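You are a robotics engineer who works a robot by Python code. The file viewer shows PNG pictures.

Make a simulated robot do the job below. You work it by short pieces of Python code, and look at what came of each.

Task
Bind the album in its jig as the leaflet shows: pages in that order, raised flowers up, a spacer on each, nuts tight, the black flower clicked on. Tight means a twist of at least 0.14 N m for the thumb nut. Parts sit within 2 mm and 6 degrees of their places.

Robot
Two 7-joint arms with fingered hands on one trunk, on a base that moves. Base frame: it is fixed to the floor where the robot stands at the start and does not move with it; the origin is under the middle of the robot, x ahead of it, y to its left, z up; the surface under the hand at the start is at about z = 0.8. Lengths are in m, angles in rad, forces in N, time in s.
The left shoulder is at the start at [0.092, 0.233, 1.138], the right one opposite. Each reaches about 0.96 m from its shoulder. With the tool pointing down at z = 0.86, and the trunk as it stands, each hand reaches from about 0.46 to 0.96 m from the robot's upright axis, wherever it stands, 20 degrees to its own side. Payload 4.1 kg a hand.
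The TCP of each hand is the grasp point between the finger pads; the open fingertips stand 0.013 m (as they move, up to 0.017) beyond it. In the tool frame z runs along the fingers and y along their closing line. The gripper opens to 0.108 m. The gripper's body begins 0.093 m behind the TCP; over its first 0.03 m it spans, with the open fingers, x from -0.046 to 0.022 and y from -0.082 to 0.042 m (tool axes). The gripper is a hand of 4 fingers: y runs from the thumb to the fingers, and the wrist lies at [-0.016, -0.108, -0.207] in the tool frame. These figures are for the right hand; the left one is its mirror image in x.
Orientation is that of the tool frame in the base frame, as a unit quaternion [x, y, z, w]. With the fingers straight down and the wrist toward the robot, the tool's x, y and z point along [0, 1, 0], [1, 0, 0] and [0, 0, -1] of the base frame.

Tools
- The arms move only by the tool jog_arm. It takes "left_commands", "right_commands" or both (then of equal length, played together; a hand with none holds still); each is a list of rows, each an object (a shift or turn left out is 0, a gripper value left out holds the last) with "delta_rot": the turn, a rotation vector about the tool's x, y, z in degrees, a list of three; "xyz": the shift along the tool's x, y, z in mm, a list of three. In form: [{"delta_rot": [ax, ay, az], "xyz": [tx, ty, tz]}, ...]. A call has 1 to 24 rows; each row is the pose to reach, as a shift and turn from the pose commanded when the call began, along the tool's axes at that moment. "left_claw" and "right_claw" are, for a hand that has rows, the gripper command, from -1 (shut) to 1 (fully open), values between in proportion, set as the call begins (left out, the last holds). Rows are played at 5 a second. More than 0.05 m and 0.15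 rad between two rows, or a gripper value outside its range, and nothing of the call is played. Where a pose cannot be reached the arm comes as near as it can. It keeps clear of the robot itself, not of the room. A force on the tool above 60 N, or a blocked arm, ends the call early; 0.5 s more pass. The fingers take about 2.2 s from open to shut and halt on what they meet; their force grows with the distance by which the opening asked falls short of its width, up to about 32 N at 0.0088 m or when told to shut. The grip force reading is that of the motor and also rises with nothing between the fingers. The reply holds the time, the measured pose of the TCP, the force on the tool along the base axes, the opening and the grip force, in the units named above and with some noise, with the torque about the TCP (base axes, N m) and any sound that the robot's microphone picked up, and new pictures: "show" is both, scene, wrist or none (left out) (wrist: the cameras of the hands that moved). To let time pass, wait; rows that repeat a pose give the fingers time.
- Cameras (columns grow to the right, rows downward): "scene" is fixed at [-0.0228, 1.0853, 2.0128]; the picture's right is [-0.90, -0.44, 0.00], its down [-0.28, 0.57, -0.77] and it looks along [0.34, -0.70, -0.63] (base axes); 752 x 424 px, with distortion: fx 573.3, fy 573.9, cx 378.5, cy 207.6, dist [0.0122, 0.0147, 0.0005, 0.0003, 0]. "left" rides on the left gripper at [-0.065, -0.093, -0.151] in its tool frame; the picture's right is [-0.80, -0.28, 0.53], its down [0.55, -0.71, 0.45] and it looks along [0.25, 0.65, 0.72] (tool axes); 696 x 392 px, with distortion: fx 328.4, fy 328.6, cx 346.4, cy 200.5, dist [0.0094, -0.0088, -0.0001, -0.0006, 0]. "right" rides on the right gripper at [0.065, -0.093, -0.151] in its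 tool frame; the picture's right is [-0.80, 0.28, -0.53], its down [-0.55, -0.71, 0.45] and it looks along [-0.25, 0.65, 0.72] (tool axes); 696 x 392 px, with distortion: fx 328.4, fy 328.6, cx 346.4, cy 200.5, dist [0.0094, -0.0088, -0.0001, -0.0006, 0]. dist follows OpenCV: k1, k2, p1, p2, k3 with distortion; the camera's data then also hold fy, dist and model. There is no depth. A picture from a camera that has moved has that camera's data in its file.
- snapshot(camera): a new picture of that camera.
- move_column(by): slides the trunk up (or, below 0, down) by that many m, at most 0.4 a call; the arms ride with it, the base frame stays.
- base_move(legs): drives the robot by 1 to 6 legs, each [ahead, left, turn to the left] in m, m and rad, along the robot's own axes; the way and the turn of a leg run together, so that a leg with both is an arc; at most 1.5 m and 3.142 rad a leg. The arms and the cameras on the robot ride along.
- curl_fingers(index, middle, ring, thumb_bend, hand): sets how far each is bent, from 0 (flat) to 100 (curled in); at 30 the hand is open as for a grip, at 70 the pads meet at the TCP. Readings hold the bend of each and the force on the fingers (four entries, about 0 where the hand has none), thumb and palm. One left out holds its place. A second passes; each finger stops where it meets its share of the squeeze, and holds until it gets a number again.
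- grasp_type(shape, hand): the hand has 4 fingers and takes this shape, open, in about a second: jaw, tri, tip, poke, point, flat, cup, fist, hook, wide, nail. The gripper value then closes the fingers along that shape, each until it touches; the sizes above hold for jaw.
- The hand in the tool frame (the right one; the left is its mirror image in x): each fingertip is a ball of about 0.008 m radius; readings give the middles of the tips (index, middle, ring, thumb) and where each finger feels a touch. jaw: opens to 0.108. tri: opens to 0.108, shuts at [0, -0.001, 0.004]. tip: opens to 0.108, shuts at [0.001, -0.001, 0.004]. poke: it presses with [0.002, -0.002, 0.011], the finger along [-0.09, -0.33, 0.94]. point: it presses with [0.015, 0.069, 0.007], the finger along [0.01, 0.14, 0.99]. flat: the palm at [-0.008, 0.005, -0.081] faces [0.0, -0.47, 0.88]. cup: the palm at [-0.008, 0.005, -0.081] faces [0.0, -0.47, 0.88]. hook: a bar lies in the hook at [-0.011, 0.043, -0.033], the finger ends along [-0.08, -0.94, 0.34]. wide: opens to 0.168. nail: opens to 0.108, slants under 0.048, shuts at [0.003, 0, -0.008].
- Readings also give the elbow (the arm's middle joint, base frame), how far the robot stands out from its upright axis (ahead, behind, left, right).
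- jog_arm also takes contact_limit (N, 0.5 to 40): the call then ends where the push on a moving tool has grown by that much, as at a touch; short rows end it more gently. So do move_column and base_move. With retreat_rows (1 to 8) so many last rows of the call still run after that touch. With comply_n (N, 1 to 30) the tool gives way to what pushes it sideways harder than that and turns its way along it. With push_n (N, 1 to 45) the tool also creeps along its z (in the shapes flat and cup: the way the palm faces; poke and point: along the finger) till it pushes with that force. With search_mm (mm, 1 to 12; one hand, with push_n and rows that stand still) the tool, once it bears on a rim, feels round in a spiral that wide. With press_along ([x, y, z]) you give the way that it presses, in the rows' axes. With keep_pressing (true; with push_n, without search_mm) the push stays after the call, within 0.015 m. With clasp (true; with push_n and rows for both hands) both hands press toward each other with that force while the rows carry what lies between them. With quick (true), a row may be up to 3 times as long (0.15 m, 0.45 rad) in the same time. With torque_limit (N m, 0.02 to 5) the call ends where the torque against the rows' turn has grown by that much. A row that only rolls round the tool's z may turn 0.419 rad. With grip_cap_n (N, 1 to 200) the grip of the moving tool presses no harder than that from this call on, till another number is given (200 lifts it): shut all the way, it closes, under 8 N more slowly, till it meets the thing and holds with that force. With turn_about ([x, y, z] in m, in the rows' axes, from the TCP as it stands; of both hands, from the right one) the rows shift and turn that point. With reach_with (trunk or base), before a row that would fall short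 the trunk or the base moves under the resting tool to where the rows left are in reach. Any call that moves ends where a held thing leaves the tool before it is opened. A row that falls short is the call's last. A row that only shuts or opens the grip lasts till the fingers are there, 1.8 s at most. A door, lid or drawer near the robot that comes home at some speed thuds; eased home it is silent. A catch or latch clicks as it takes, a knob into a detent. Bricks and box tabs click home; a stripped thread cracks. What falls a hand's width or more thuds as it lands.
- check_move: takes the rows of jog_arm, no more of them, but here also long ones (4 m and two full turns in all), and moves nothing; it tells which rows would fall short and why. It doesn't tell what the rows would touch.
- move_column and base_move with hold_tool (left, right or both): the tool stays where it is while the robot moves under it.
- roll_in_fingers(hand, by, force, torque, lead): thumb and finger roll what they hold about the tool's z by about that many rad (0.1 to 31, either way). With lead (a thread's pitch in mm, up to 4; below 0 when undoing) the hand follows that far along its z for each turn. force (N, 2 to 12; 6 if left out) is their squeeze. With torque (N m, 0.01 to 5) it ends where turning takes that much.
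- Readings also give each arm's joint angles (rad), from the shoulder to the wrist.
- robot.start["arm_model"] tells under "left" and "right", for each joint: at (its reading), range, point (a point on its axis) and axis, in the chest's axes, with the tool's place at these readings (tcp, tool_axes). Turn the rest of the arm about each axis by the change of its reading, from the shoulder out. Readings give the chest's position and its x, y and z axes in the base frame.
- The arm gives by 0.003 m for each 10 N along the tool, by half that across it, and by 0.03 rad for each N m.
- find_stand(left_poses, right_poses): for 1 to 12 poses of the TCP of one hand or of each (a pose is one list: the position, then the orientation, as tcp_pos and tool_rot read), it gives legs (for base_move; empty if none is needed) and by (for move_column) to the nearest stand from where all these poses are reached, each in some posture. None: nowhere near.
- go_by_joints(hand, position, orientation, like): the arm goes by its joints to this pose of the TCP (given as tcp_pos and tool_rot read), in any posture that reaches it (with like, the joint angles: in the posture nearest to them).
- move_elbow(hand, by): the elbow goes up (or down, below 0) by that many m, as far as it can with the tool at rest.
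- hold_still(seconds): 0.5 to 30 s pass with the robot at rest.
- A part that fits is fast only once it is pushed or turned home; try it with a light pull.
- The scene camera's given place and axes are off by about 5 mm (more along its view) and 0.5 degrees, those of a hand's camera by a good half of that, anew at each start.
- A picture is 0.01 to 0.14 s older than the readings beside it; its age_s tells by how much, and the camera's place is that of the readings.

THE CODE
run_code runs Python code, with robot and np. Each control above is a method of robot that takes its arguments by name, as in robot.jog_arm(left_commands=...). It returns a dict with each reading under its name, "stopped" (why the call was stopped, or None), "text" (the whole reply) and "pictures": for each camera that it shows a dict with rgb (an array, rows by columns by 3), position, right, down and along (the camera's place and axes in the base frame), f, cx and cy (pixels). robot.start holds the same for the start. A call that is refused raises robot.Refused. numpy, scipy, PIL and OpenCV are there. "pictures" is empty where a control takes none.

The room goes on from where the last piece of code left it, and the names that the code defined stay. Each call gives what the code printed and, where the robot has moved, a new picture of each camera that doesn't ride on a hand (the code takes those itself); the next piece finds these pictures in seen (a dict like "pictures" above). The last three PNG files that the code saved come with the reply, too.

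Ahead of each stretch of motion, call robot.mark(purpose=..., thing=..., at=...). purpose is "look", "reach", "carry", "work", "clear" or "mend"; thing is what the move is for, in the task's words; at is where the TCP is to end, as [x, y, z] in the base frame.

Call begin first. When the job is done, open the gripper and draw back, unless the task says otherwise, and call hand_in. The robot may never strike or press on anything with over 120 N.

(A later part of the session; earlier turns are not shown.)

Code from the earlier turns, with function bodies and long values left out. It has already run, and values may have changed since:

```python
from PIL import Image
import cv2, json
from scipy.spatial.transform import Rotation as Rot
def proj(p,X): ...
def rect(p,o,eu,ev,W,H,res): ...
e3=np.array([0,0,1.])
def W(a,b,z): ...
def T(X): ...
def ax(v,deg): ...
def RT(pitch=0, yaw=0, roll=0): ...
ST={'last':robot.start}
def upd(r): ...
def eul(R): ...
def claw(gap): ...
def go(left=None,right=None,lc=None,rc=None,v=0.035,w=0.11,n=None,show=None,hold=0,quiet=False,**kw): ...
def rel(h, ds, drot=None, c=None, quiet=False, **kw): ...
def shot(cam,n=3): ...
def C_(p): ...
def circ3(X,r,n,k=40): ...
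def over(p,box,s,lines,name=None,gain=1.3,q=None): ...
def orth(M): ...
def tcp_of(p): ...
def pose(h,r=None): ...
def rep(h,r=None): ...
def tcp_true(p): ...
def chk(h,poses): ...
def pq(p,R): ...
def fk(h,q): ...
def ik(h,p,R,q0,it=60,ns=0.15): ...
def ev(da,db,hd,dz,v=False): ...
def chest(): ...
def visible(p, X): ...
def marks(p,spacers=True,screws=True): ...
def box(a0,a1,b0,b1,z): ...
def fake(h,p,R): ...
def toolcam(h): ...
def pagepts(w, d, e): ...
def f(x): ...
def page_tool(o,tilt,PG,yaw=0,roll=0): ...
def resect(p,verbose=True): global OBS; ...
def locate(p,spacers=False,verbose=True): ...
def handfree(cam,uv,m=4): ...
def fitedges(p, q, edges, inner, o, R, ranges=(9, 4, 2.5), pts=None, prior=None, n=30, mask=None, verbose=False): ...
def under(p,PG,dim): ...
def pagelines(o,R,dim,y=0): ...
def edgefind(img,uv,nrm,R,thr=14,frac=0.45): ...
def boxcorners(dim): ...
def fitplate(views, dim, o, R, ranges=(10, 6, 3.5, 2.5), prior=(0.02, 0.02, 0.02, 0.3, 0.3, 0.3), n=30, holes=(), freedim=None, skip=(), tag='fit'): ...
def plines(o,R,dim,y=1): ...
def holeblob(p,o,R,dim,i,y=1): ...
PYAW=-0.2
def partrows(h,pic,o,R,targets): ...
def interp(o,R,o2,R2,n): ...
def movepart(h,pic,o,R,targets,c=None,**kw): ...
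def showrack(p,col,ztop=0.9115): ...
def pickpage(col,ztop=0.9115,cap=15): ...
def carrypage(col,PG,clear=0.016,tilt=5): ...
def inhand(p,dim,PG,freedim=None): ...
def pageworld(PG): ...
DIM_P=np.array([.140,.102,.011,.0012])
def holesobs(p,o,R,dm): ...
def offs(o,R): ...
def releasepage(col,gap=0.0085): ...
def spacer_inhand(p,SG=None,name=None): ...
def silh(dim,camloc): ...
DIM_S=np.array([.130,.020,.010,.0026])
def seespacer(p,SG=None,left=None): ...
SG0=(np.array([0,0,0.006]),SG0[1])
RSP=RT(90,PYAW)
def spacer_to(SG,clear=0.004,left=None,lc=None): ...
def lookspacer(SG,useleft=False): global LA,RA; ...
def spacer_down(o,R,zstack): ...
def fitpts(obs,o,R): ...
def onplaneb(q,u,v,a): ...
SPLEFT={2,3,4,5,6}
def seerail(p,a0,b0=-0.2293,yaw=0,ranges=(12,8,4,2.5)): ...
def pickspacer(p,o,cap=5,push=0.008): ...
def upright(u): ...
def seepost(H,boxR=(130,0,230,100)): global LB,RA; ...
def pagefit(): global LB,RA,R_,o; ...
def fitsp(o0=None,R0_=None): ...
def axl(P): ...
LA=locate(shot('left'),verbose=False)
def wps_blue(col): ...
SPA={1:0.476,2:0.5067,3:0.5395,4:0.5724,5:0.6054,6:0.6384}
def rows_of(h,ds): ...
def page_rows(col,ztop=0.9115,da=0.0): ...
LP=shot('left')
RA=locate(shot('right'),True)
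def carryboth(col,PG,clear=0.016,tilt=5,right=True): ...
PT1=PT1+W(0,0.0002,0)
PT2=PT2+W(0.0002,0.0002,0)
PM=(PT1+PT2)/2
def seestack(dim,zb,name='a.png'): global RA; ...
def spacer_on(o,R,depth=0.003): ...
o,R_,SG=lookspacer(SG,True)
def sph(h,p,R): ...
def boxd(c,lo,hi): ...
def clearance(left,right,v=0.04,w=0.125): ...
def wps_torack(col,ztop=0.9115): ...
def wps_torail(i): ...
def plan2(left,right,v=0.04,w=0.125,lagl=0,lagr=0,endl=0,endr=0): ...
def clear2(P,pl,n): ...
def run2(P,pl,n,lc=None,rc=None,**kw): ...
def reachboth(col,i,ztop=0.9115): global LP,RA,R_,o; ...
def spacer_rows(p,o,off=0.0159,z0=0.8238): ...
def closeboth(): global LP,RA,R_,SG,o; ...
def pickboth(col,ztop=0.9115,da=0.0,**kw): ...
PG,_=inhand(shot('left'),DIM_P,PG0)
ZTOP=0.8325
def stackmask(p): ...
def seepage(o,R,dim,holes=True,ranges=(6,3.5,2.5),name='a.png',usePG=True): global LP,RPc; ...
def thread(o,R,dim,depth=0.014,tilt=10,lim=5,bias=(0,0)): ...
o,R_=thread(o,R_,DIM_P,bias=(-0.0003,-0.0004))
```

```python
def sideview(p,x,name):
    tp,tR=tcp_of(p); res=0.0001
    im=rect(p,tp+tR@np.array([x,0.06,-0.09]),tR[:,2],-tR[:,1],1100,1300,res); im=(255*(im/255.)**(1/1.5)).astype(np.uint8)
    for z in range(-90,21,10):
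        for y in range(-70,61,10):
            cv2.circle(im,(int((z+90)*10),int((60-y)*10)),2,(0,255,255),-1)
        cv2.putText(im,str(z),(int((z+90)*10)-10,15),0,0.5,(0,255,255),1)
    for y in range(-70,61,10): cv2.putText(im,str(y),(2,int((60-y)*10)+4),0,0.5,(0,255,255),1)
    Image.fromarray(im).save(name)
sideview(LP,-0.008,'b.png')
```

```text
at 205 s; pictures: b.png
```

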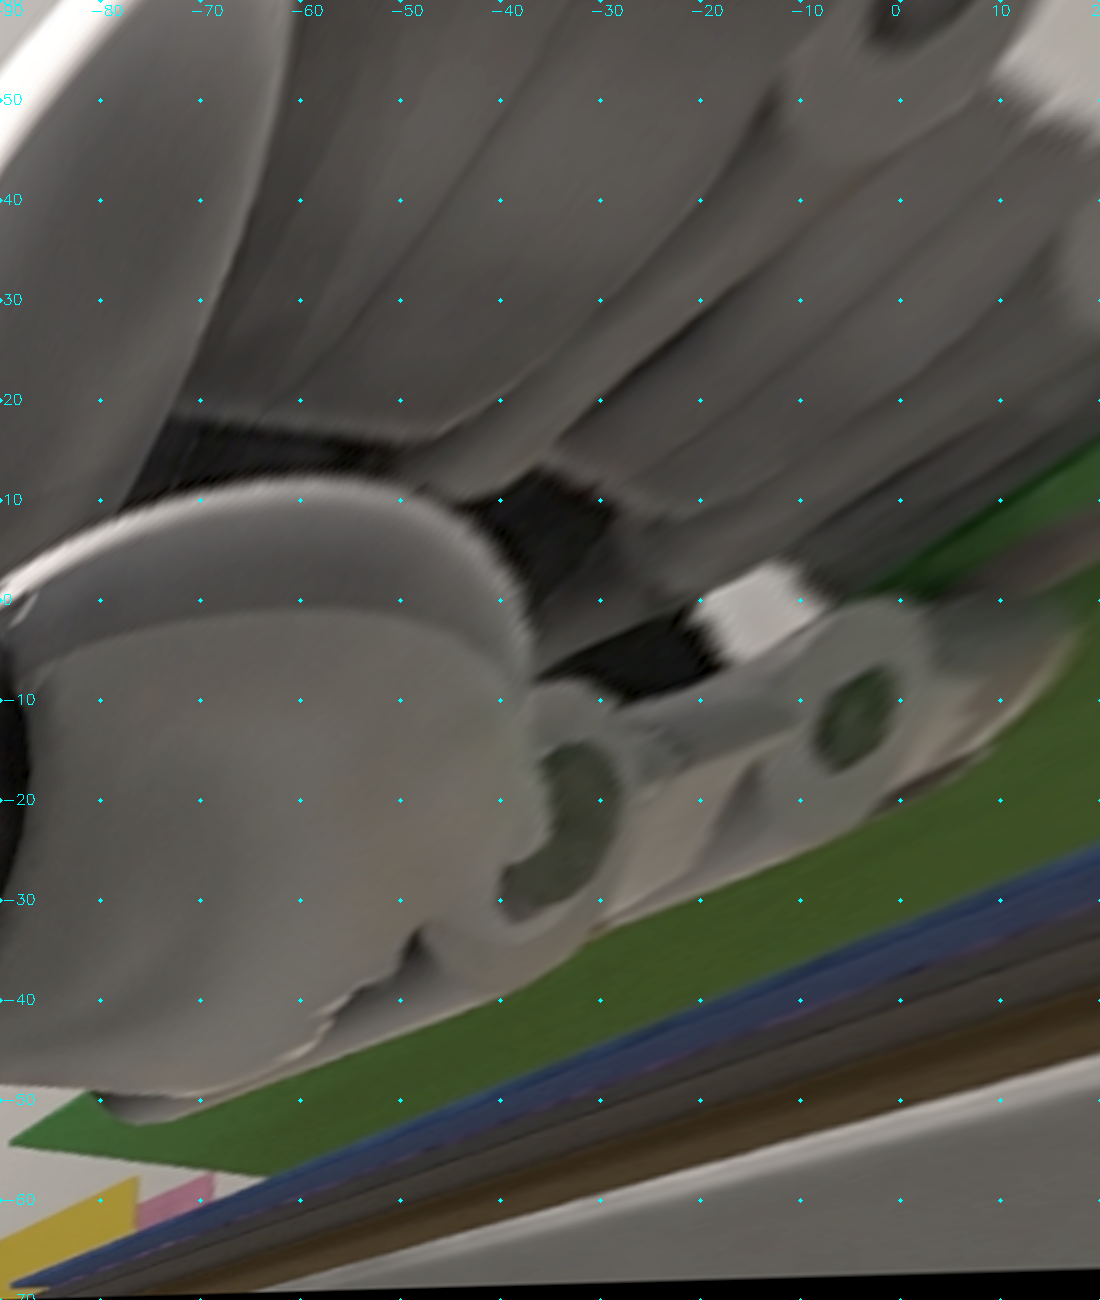

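```python
r=releasepage('green')
seestack(DIM_P,0.8315)
o,R_,SG=seespacer(RA,SG)
```

```text
left t 208.2 T [0.4213 0.0547 0.8918] pyr [87.64 -0.32  0.51] F [ 0.3 -0.1 -0.2] M [ 0.02 -0.03  0.01] gap 0.0087 ff [0.0, 0.0, 0.0, 0.1, 0.0, 0.0] stop None
  extra {'right_touch': [[0.0102, 0.011, 0.0044], [-0.0099, 0.0115, 0.0034], None, [0.0001, -0.0086, 0.0025]]}
lies [0.5485 0.046  0.8321] [89.75 -0.13  0.38] [(79, 78, 0.08)]
spacer in hand [-0.6  0.   5.3] [ 1.06 -0.41  0.37] [(95, 94, 0.06)] 1 | world [89.24 14.14  0.72] R [  11.4 -152.9   30.2] L [  -8.3 -154.8   31.2]
at 208 s; pictures: scene, a.png
```

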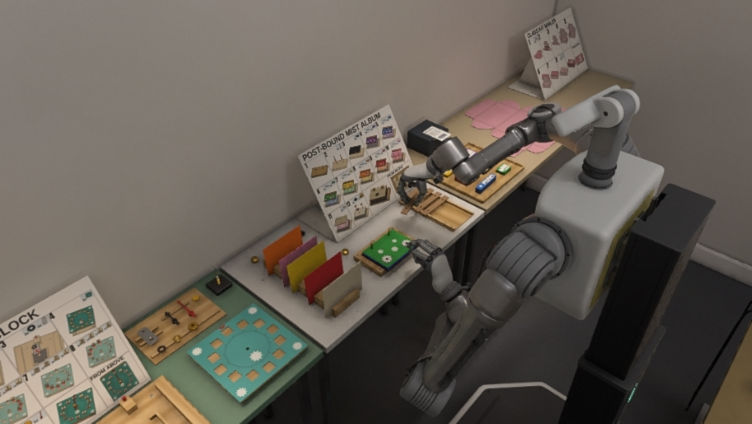

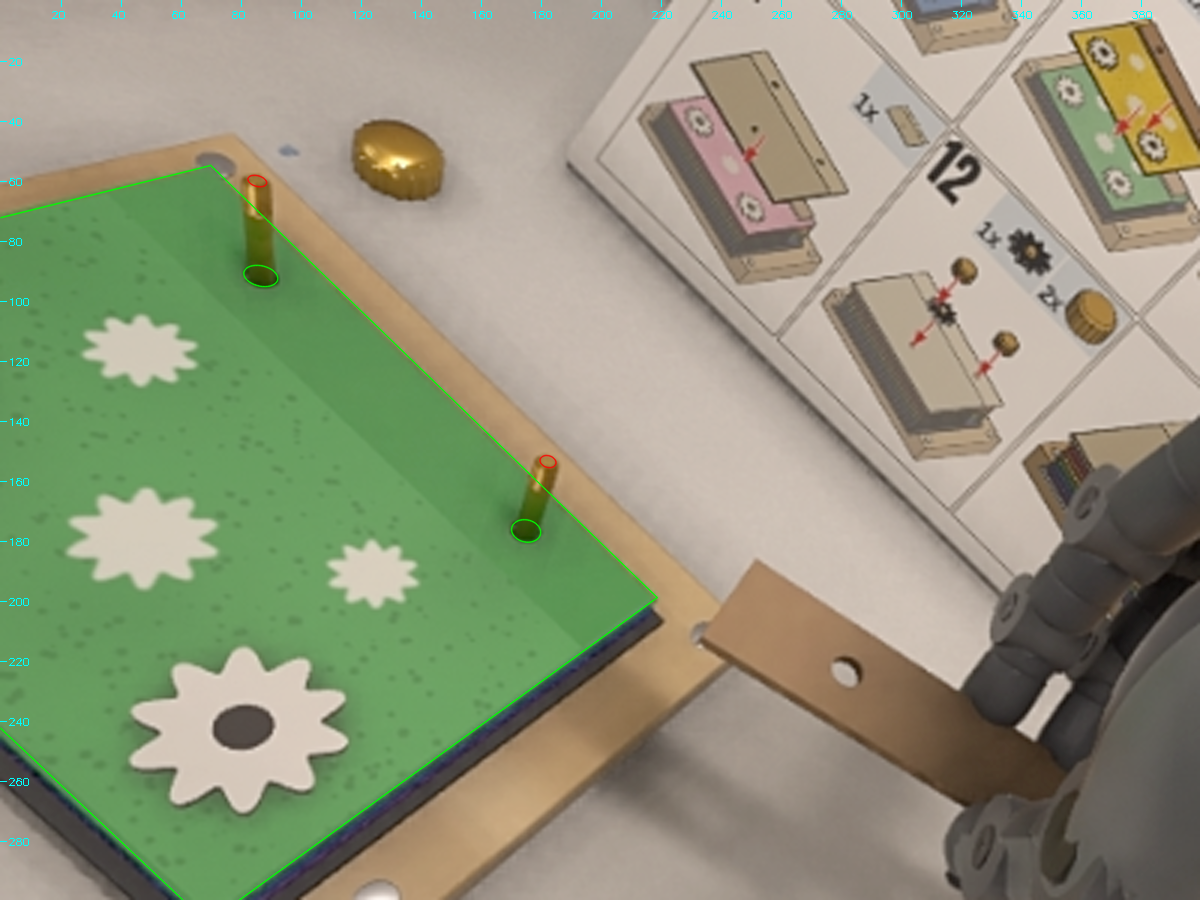

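```python
def spacer_to(SG,clear=0.004,left=None,lc=None):
    R=RSP@SG[1].T; pt=PM+e3*clear-R@SG[0]-(tcp_true(RA)[0]-tcp_of(RA)[0])
    robot.mark(purpose='carry',thing='spacer',at=list(pt-e3*0.007))
    return go(right=[(pt+W(0,-0.03,0.016),ax(e3,2)@R),(pt,R)],left=left,lc=lc,v=0.03)
def seespacer(p,SG=None,left=None):
    tp,tR=tcp_true(p); SG=SG or SG0; ow,Rw=tp+tR@SG[0],tR@SG[1]; v=[(p,C_(p),None)]; pr=(.005,.0005,.005,.02,.1,.01)
    o,R,dm,st=fitplate(v,DIM_S,ow,Rw,ranges=(7,4,2.5),prior=pr,n=60)
    b=holeblob(p,o,R,DIM_S,1); hs=[(C_(p),1,1,*b[0],0.15)] if b and 0.0055<b[2]<0.0072 else []
    if left is not None: v.append((left,C_(left),stackmask(left)))
    o,R,dm,st=fitplate(v,DIM_S,o,R,ranges=(2.5,2.5),prior=pr,n=60,holes=hs)
    SG=(tR.T@(o-tp),tR.T@R); print('spacer in hand',(SG[0]*1000).round(1),np.degrees(Rot.from_matrix(SG0[1].T@SG[1]).as_rotvec()).round(2),st,len(hs),'| world',eul(R),offs(o,R))
    return o,R,SG
ZTOP=0.8365
r=spacer_to(SG,0.004)
o,R_,SG=lookspacer(SG,True)
```

```text
right t 210.1 T [0.5454 0.047  0.8696] pyr [ 1.02  0.39 -0.44] F [-0.5  0.8  0.2] M [-0.01  0.03  0.  ] gap 0.0165 ff [2.0, 1.5, 0.0, 0.0, 3.6, 0.0] stop None
  extra {'right_touch': [[0.009, 0.0113, 0.0047], [-0.0098, 0.0101, 0.004], None, [-0.0005, -0.0089, 0.0027]]}
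resect right 13 rms 0.14 [ 1.9 -0.1  1.5] [-0.    0.02 -0.11]
spacer in hand [-0.7 -0.2  5.1] [ 1.13 -0.49  0.74] [(95, 95, 0.08), (214, 184, 0.09)] 1 | world [89.91 -0.16  0.39] R [-0.8  0.9  3. ] L [-0.8  1.4  3.6]
at 210 s; pictures: scene, a.png
```

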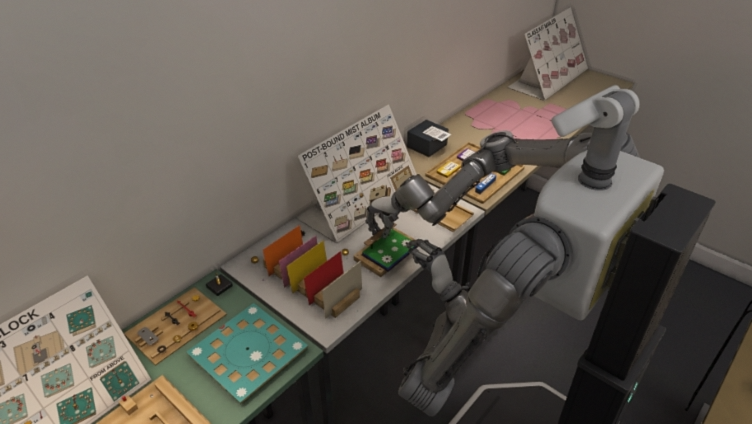

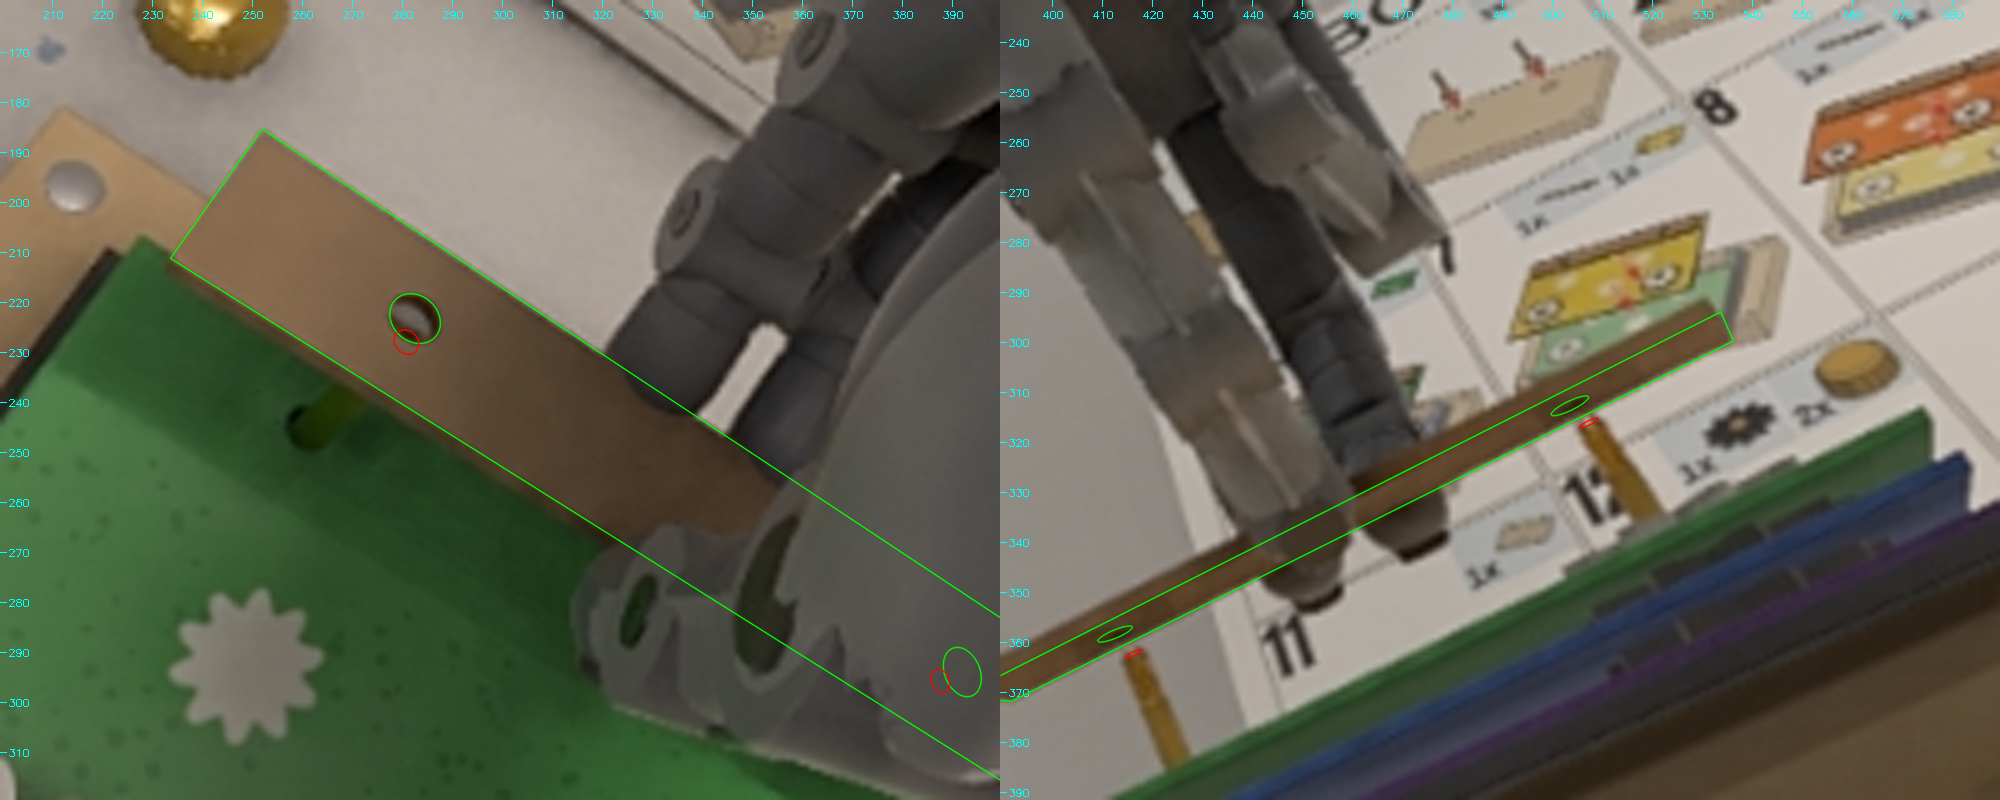

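```python
def spacer_on(o,R,depth=0.0028,bias=(-0.0005,0.0003)):
    z0=max(0.0018,min(0.003,o[2]-PM[2])); P=PM+W(bias[0],bias[1],0)
    tg=[(P+e3*z0,RSP),(P+e3*0.0012,RSP),(P-e3*0.001,RSP),(P-e3*depth,RSP)]
    return movepart('right',RA,o,R,tg,contact_limit=2)
r=spacer_on(o,R_)
o,R_,SG=lookspacer(SG,True)
```

```text
right t 211.4 T [0.5463 0.0475 0.8635] pyr [ 1.33  0.41 -0.89] F [ 1.   0.1 -0.3] M [ 0.04 -0.03 -0.04] gap 0.0152 ff [2.2, 1.8, 0.0, 0.1, 3.8, 0.1] stop None
  extra {'right_touch': [[0.0091, 0.0101, 0.0042], [-0.0103, 0.0097, 0.004], None, [0.0004, -0.0102, 0.003]]}
resect right 15 rms 0.22 [ 1.1 -2.   1.3] [ 0.01  0.07 -0.12]
spacer in hand [-0.6 -0.2  5.3] [ 2.02 -0.   -1.61] [(103, 103, 0.12), (199, 187, 0.16)] 0 | world [89.3   0.34 -2.36] R [-0.5 -0.5 -1.6] L [-1.2 -0.  -4.9]
at 211 s; pictures: scene, a.png
```

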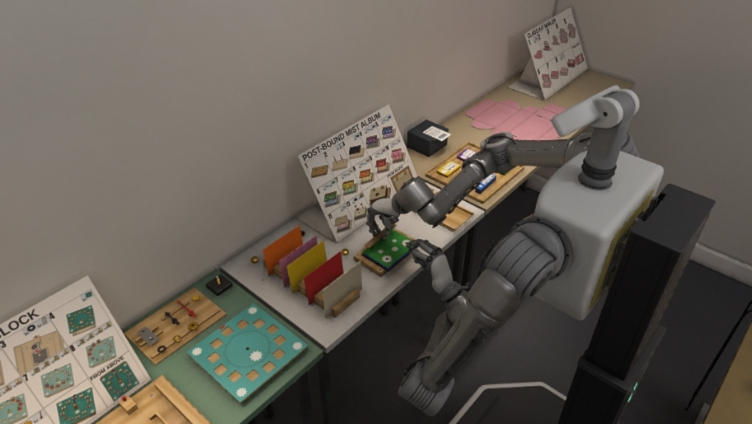

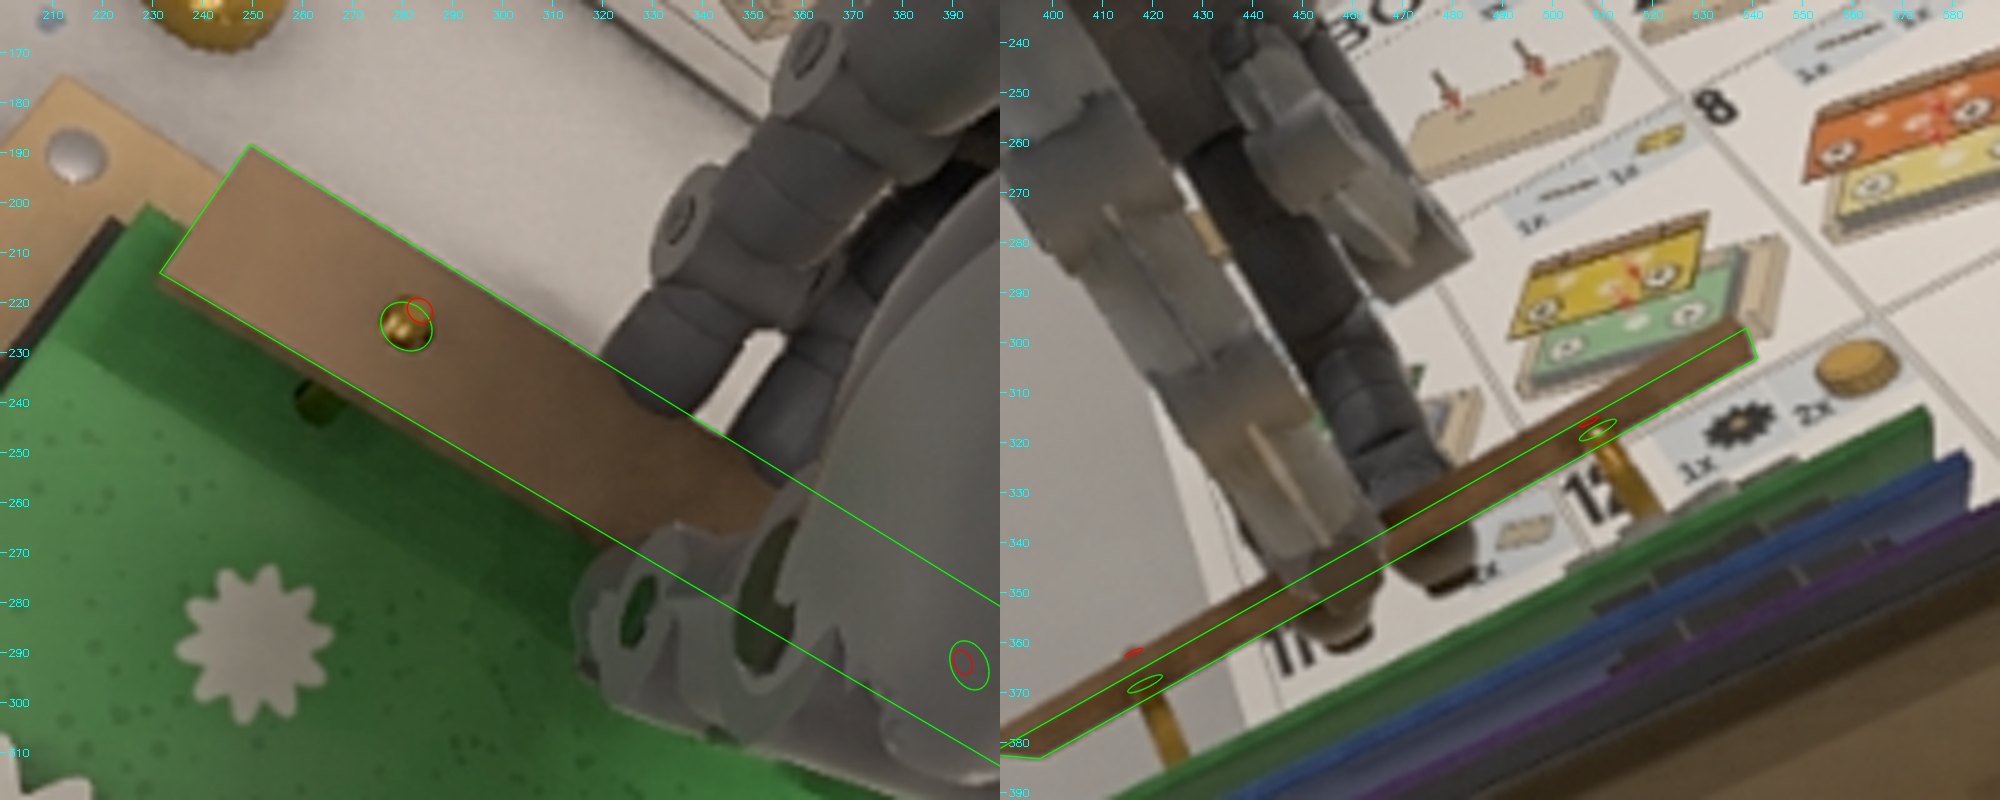

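```python
r=rel('right',[(0.0008,0.0003,-0.0005),(0.0008,0.0003,-0.0015)],drot=[(0.6,0,0),(1.2,0,0)],contact_limit=2)
o,R_,SG=lookspacer(SG,True)
```

```text
right t 212.3 T [0.5467 0.0461 0.8627] pyr [1.   0.4  0.05] F [-0.4 -0.1  0.2] M [ 0.01 -0.04 -0.03] gap 0.0152 ff [2.3, 1.7, 0.0, 0.1, 4.0, 0.0] stop None
  extra {'right_touch': [[0.0096, 0.0096, 0.0038], [-0.0092, 0.0099, 0.0034], None, [0.0001, -0.0098, 0.0023]]}
resect right 16 rms 0.16 [ 1.7 -1.   0.1] [ 0.01  0.05 -0.12]
spacer in hand [-0.6 -0.1  5.4] [ 2.07  0.12 -1.92] [(100, 100, 0.13), (139, 130, 0.17)] 0 | world [88.92  0.46 -1.76] R [ 0.6 -0.8 -4.2] L [-0.2 -0.4 -6.6]
at 212 s; pictures: scene, a.png
```

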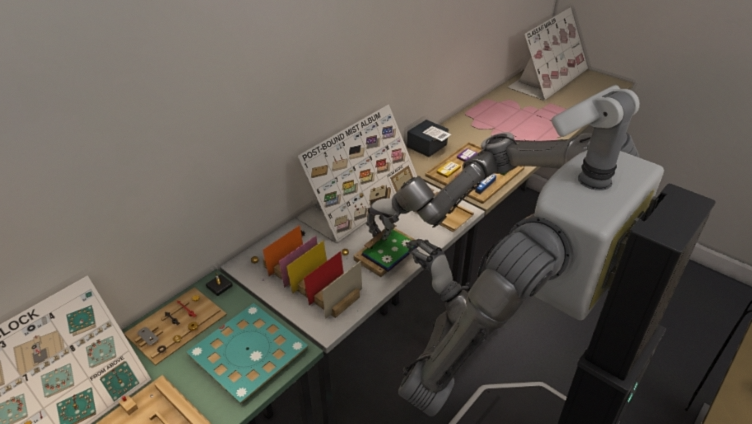

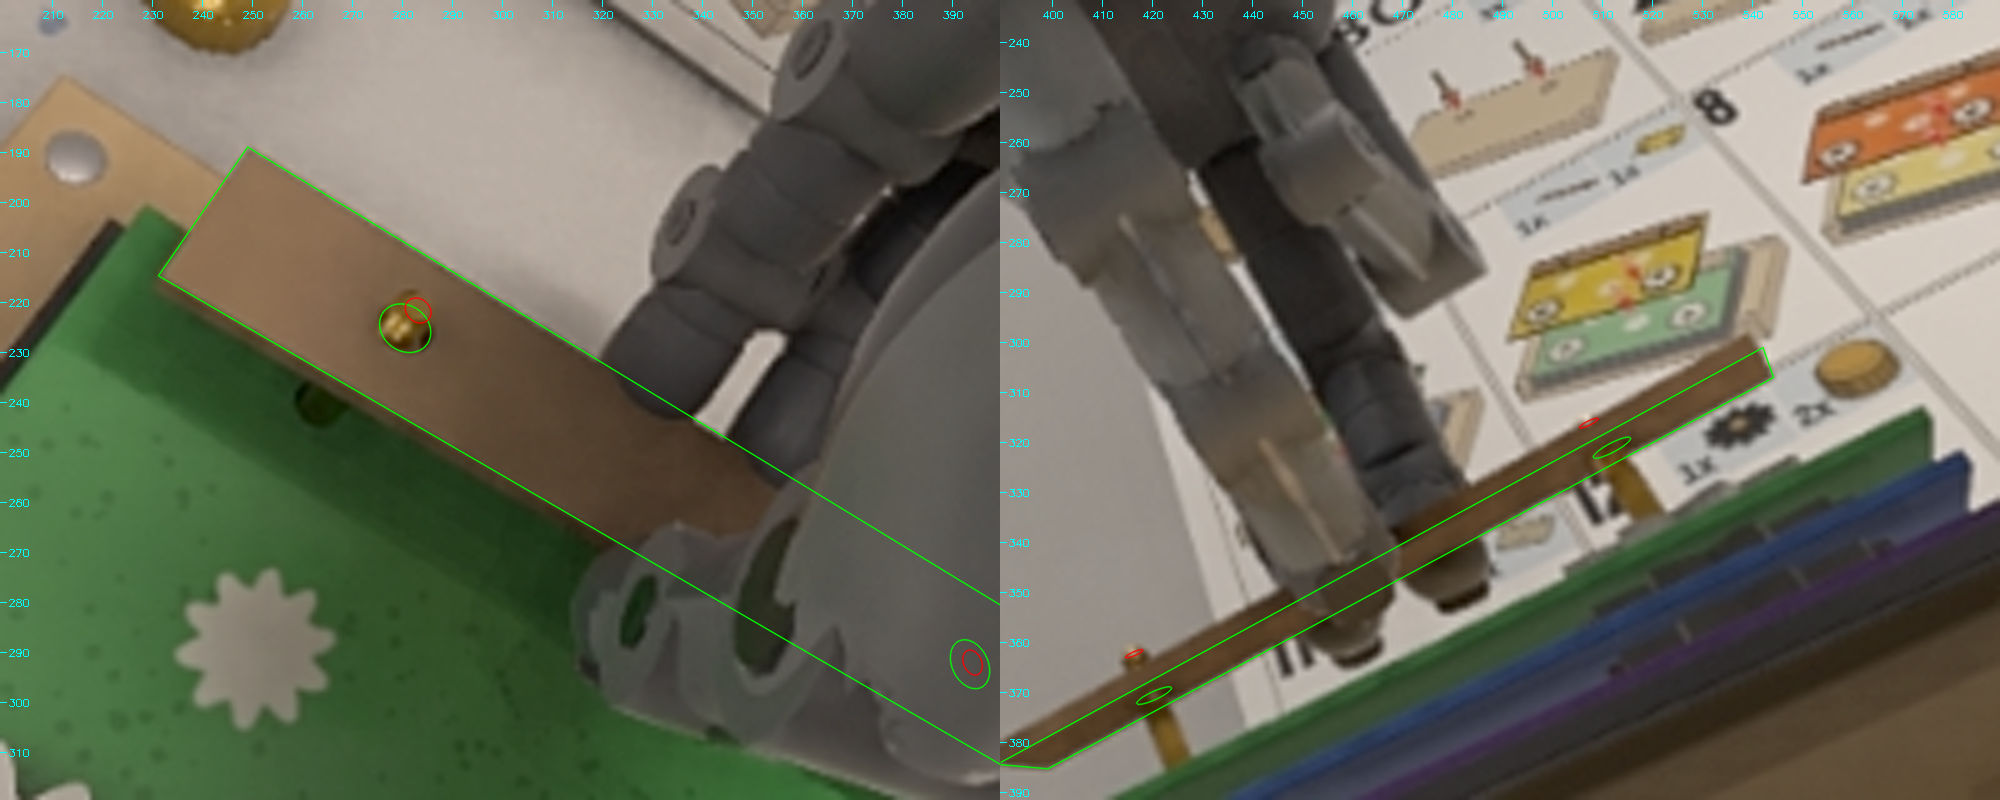

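```python
def dropspacer(zb):
    global RA,LA
    robot.mark(purpose='clear',thing='spacer',at=list(pose('right')[0]))
    r=rel('right',[(0,0,0)]*2,c=claw(0.025))
    return checkspacer(zb)
def checkspacer(zb):
    global RA,LA,o,R_
    RA=locate(shot('right'),verbose=False); LA=locate(shot('left'),verbose=False)
    sp=plines(PM*[1,1,0]+e3*zb,RSP,DIM_S); posts=[(circ3(PT1,.0015,e3),(255,0,0)),(circ3(PT2,.0015,e3),(255,0,0))]
    Image.fromarray(np.hstack([over(RA,(200,160,400,320),5,sp+posts),over(LA,(390,232,590,392),5,posts)])).save('a.png')
dropspacer(0.8333)
```

```text
right t 213.8 T [0.5468 0.0463 0.8628] pyr [1.02 0.41 0.06] F [-0. -0.  0.] M [-0.02 -0.03 -0.03] gap 0.0254 ff [0.0, 0.0, 0.0, 0.0, 0.0, 0.0] stop None
at 214 s; pictures: scene, a.png
```

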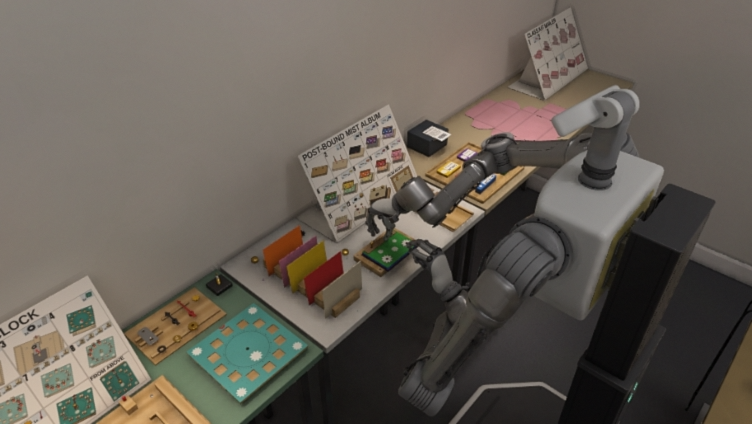

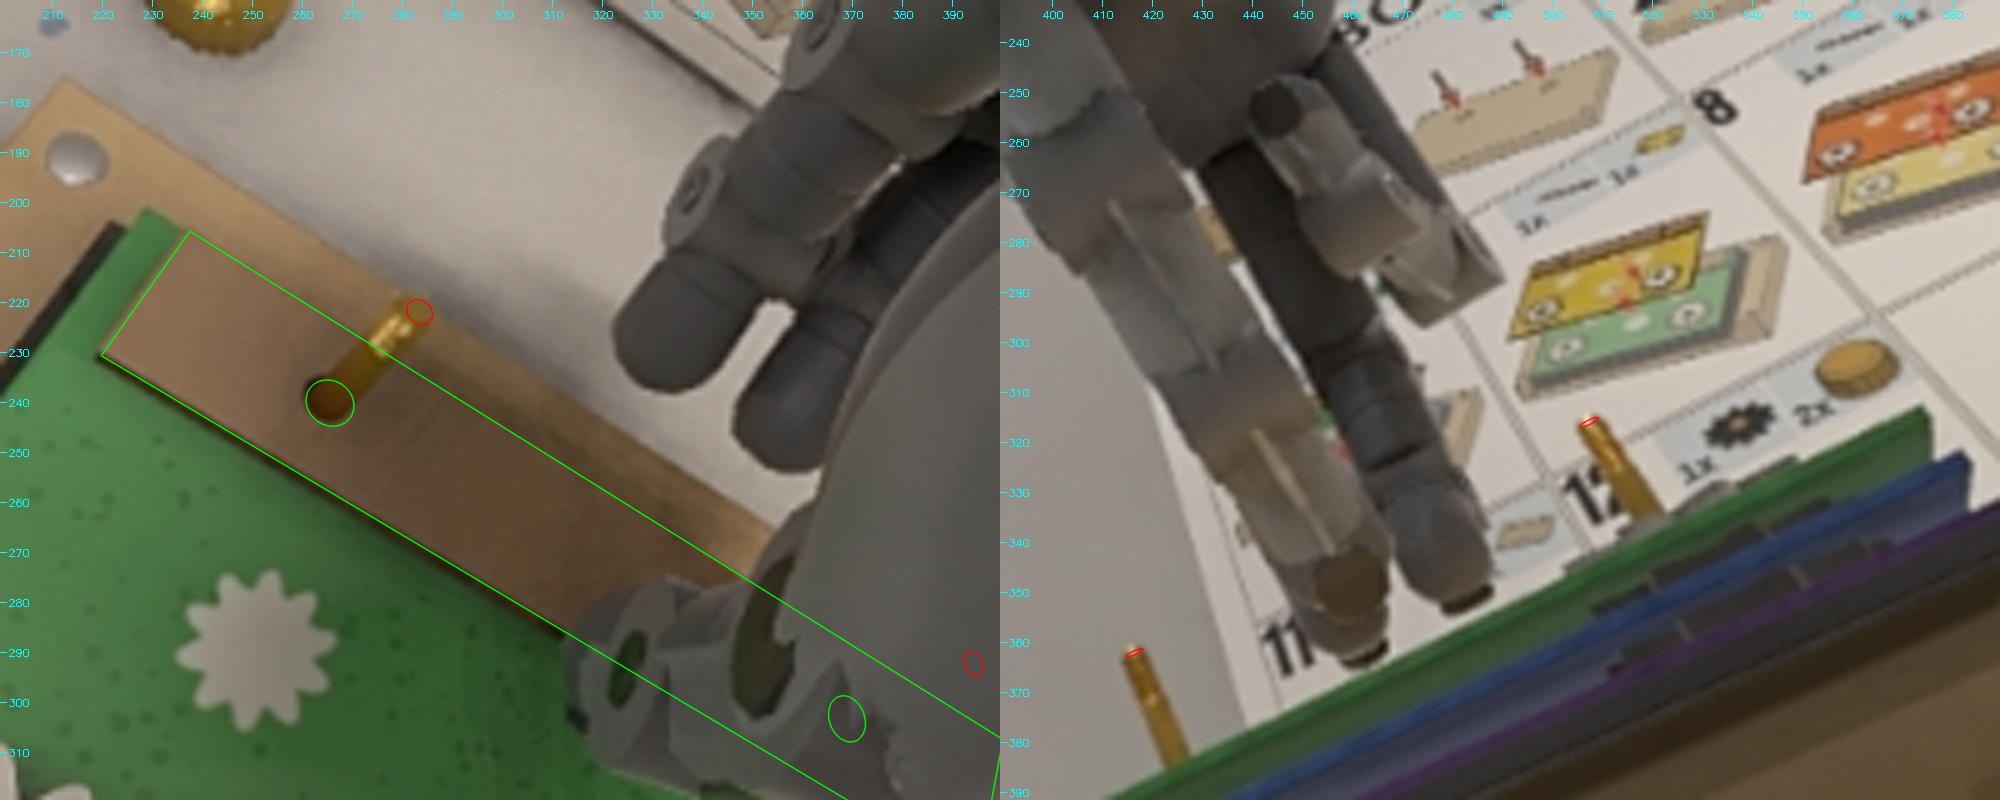

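```python
SPLEFT.discard(3)
reachboth('yellow',3)
o2,R2,st2=seerail(RA,SPA[4],ranges=(6,4,2.5)); print('next',T(o2).round(4),eul(R2),st2)
```

```text
[[ 56  63  47  27  35  65  90  94 120 157 200 246 291 322 332 334]
 [137 137 126 110  93  77  68  62  57  52  52  53  53  53  23   7]
 [  0  14  14  20  36  56  77  99 120 141 156 171 186 194 194 194]]
left t 217.5 T [0.6144 0.2854 0.9372] pyr [-0.99 -0.05 -0.14] F [-0.4  0.5 -0.5] M [ 0.02 -0.01 -0.03] gap 0.0091 ff [0.0, 0.0, 0.0, 0.0, 0.0, 0.0] stop None
right t 217.5 T [ 0.5337 -0.2273  0.8357] pyr [ 0.53 -0.03  0.28] F [-0.8  0.1 -0.9] M [0.   0.03 0.02] gap 0.0254 ff [0.0, 0.0, 0.1, 0.1, 0.0, 0.0] stop None
resect right 13 rms 0.23 [ 1.3 -1.4  0.4] [ 0.05  0.04 -0.02]
[ 0.5418 -0.2296  0.8132] [ 9.001e+01 -9.300e-01 -4.000e-02] [(113, 109, 0.08)] [ 0.5348 -0.2287  0.8359]
next [ 0.572  -0.2292  0.8132] [ 8.999e+01 -1.800e-01 -1.000e-02] [(94, 93, 0.09)]
at 217 s; pictures: scene, a.png, b.png
```

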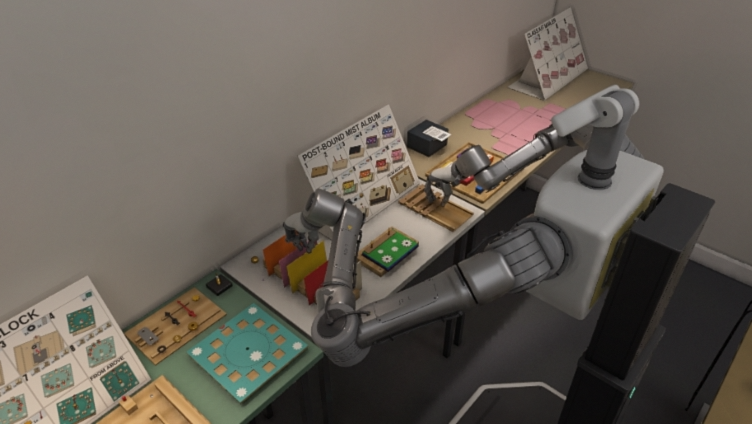

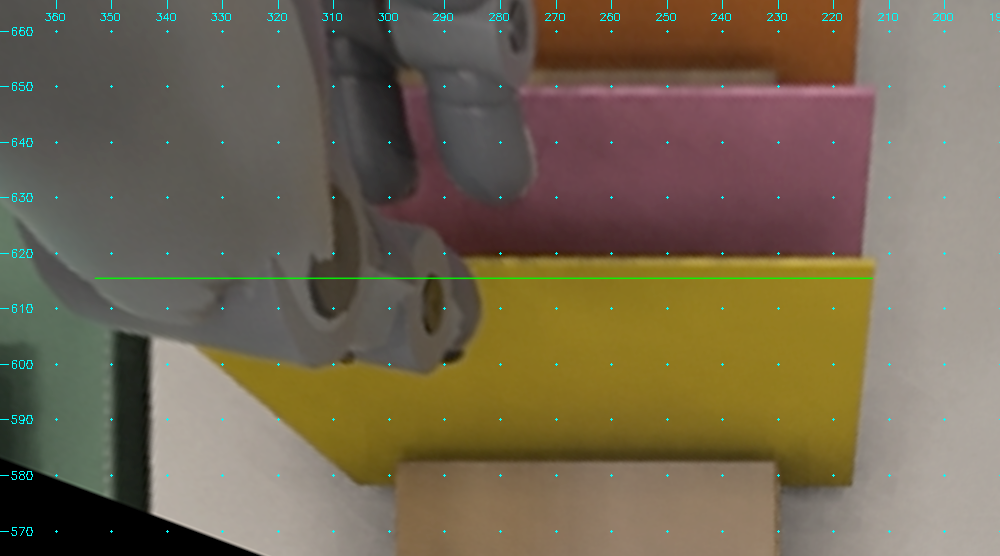

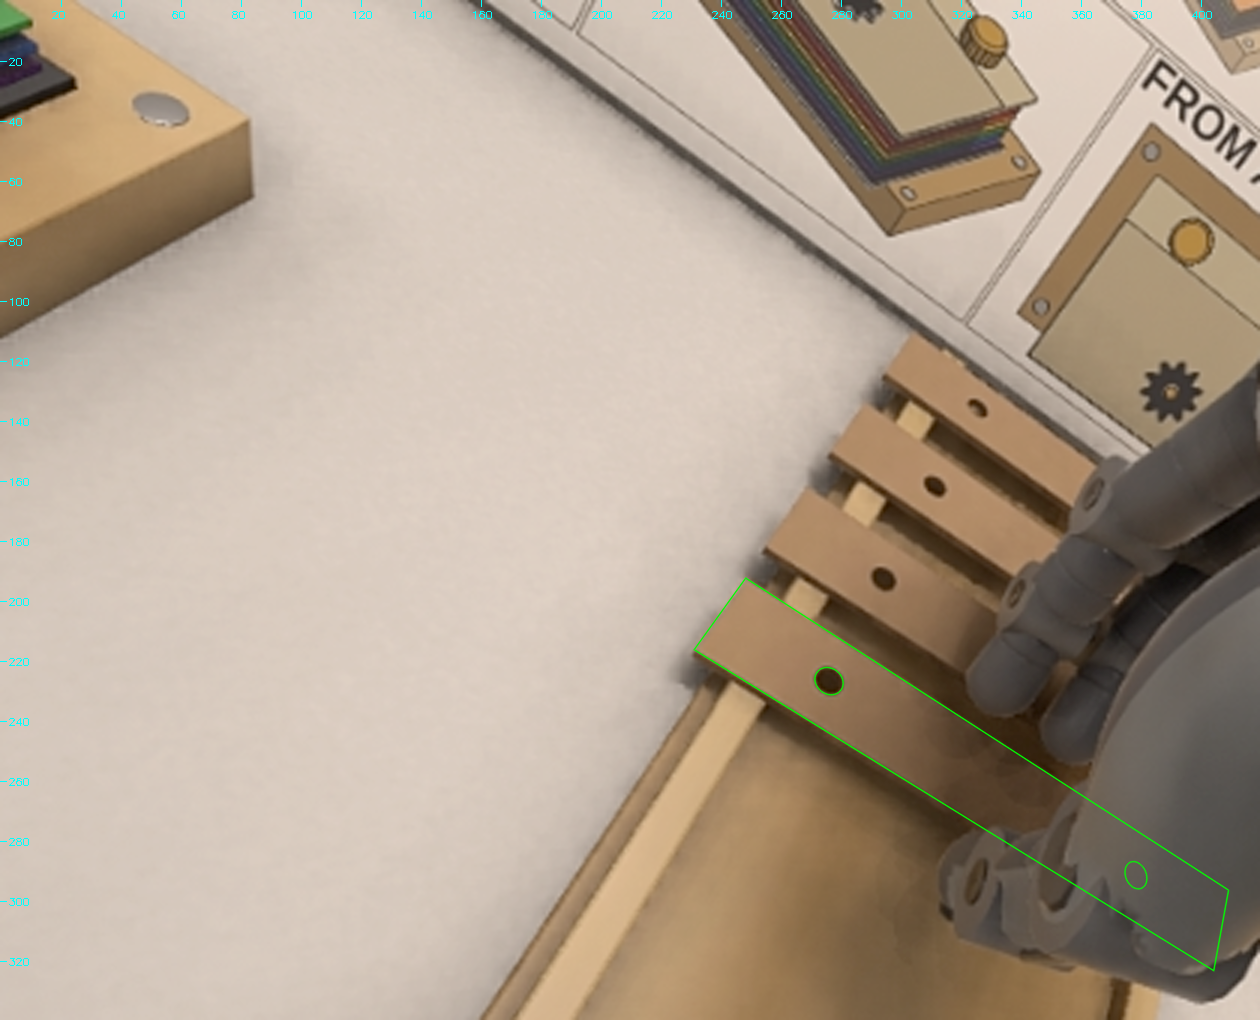

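```python
def fy_(): return 0.5*np.array(ST['last']['right_fingertips'])[:2,1].mean()+0.5*(0.5*ST['last']['right_finger_gap']+0.0075)
def dragspacer(dist=0.014,zc=0.8240):
    global RA,o,R_
    tp=T(tcp_true(RA)[0]); c=T(o); d=np.array([c[0]+0.013-fy_(),c[1],zc])-tp
    robot.mark(purpose='work',thing='spacer',at=list(W(*(tp+d+[-dist,0,0]))))
    r=rel('right',[d*[1,1,0.55],d,d+[-0.35*dist,0,0],d+[-0.8*dist,0,0],d+[-dist,0,0.0006],d+[-dist+0.001,0,0.003]])
    RA=locate(shot('right'),True); o,R_,st=seerail(RA,c[0]-dist*0.8,c[1],ranges=(16,12,8,4,2.5)); print(T(o).round(4),eul(R_),st,T(tcp_true(RA)[0]).round(4))
    over(RA,(180,100,480,362),3,plines(o,R_,DIM_S),'b.png')
dragspacer()
```

```text
right t 218.9 T [ 0.5216 -0.2294  0.8279] pyr [ 0.51 -0.03  0.25] F [-0.4  0.1  2.1] M [-0.01  0.01  0.04] gap 0.025 ff [0.1, 1.9, 0.0, 0.0, 0.1, 0.0] stop None
  extra {'right_touch': [None, [-0.0149, 0.0175, 0.0136], None, None]}
resect right 12 rms 0.23 [ 0.6 -0.9  0.8] [ 0.02  0.02 -0.01]
[ 0.5327 -0.2308  0.8132] [ 8.998e+01  2.670e+00 -1.000e-02] [(94, 75, 0.13)] [ 0.5221 -0.2303  0.8286]
at 219 s; pictures: scene, b.png
```

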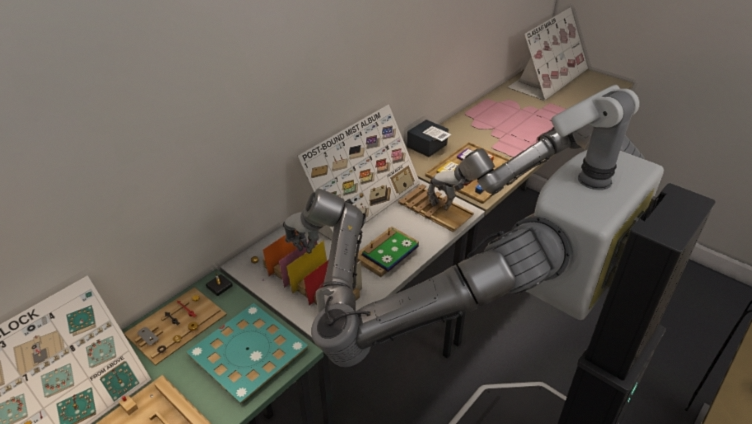

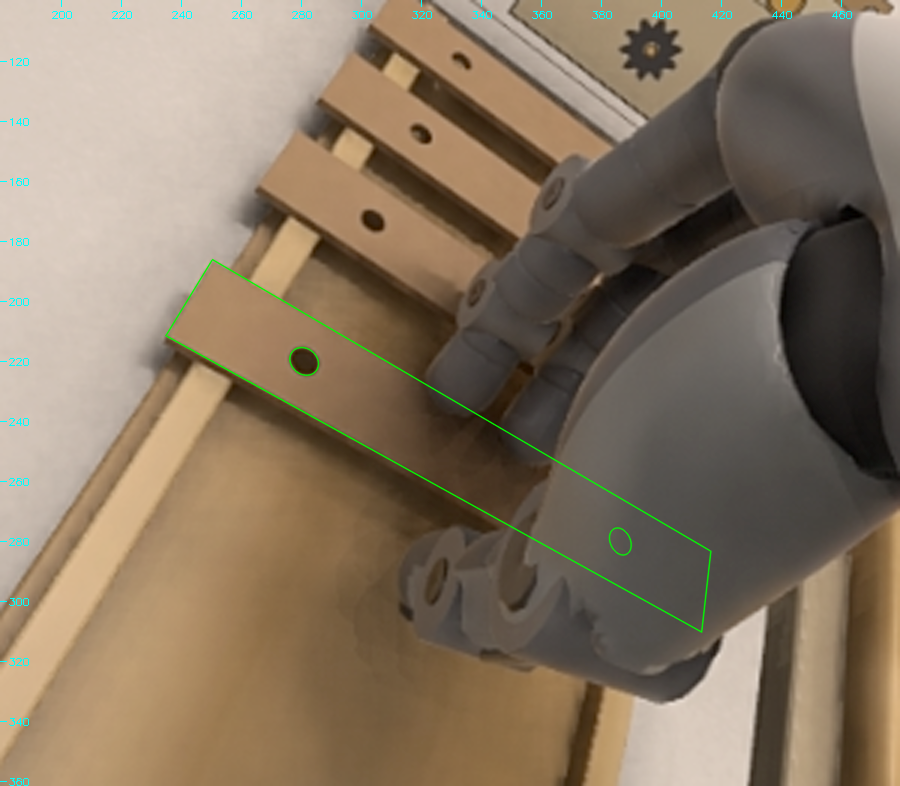

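```python
tp=T(tcp_true(RA)[0]); c=T(o); A=c[0]+0.0160-fy_(); print(A)
rr=[np.array([a,c[1],z])-tp for a,z in((tp[0]+0.002,0.8315),(A,0.8310),(A,0.8268),(A-0.006,0.8255),(A-0.006,0.8215),(A-0.005,0.8184))]
lr=page_rows('yellow',0.9123,da=-0.0018); lr=[lr[0]*0.3]+lr
robot.mark(purpose='reach',thing='yellow page and spacer',at=list(W(0.6137,0.283,0.907)))
r=upd(robot.jog_arm(left_commands=rows_of('left',lr),right_commands=rows_of('right',rr))); rep('left'); rep('right')
if max(r['right_finger forces'])<1.5 and max(r['left_finger forces'])<4: print(closeboth())
```

```text
0.52878027650214
left t 220.6 T [0.615  0.2812 0.9058] pyr [-0.88  0.03  0.01] F [0.2 0.1 0.3] M [ 0.01 -0.03 -0.01] gap 0.0091 ff [0.0, 0.1, 0.0, 0.0, 0.1, 0.0] stop None
  extra {'right_touch': [None, [-0.0097, 0.0142, 0.0097], None, None]}
right t 220.6 T [ 0.5243 -0.2294  0.8228] pyr [ 1.13 -0.06  0.05] F [ 3.  -1.  11.6] M [-0.16 -0.22  0.  ] gap 0.0262 ff [0.1, 12.3, 0.0, 0.0, 0.1, 0.0] stop None
  extra {'right_touch': [None, [-0.0097, 0.0142, 0.0097], None, None]}
at 221 s; pictures: scene
```

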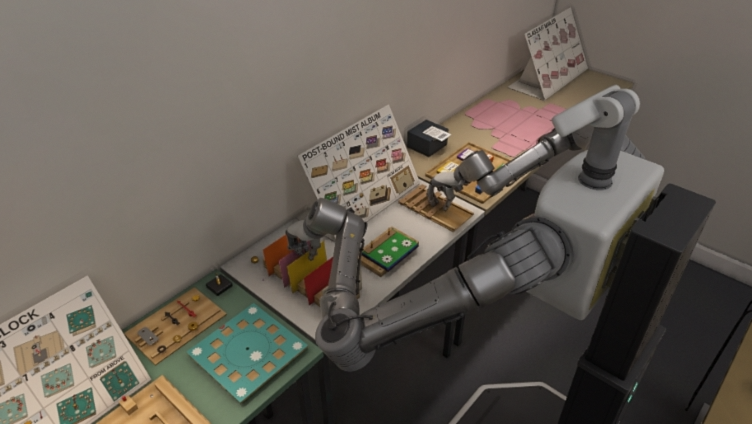

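```python
RA=locate(shot('right'),True); o,R_,st=seerail(RA,0.529,-0.2305,yaw=2,ranges=(12,8,4,2.5)); tp=T(tcp_true(RA)[0]); print(T(o).round(4),eul(R_),st,tp.round(4))
o2,R2,st2=seerail(RA,SPA[4],ranges=(6,4,2.5)); print('next',T(o2).round(4),eul(R2),st2)
over(RA,(180,100,480,362),3,plines(o,R_,DIM_S)+plines(o2,R2,DIM_S),'b.png')
```

```text
resect right 9 rms 0.24 [ 1.2 -0.8  0.8] [ 0.    0.01 -0.01]
[ 0.5292 -0.2308  0.8132] [ 8.913e+01  2.320e+00 -1.000e-02] [(99, 91, 0.11)] [ 0.5254 -0.2302  0.8236]
next [ 0.5721 -0.2293  0.8132] [90.01 -0.2  -0.  ] [(98, 98, 0.08)]
at 221 s; pictures: b.png
```

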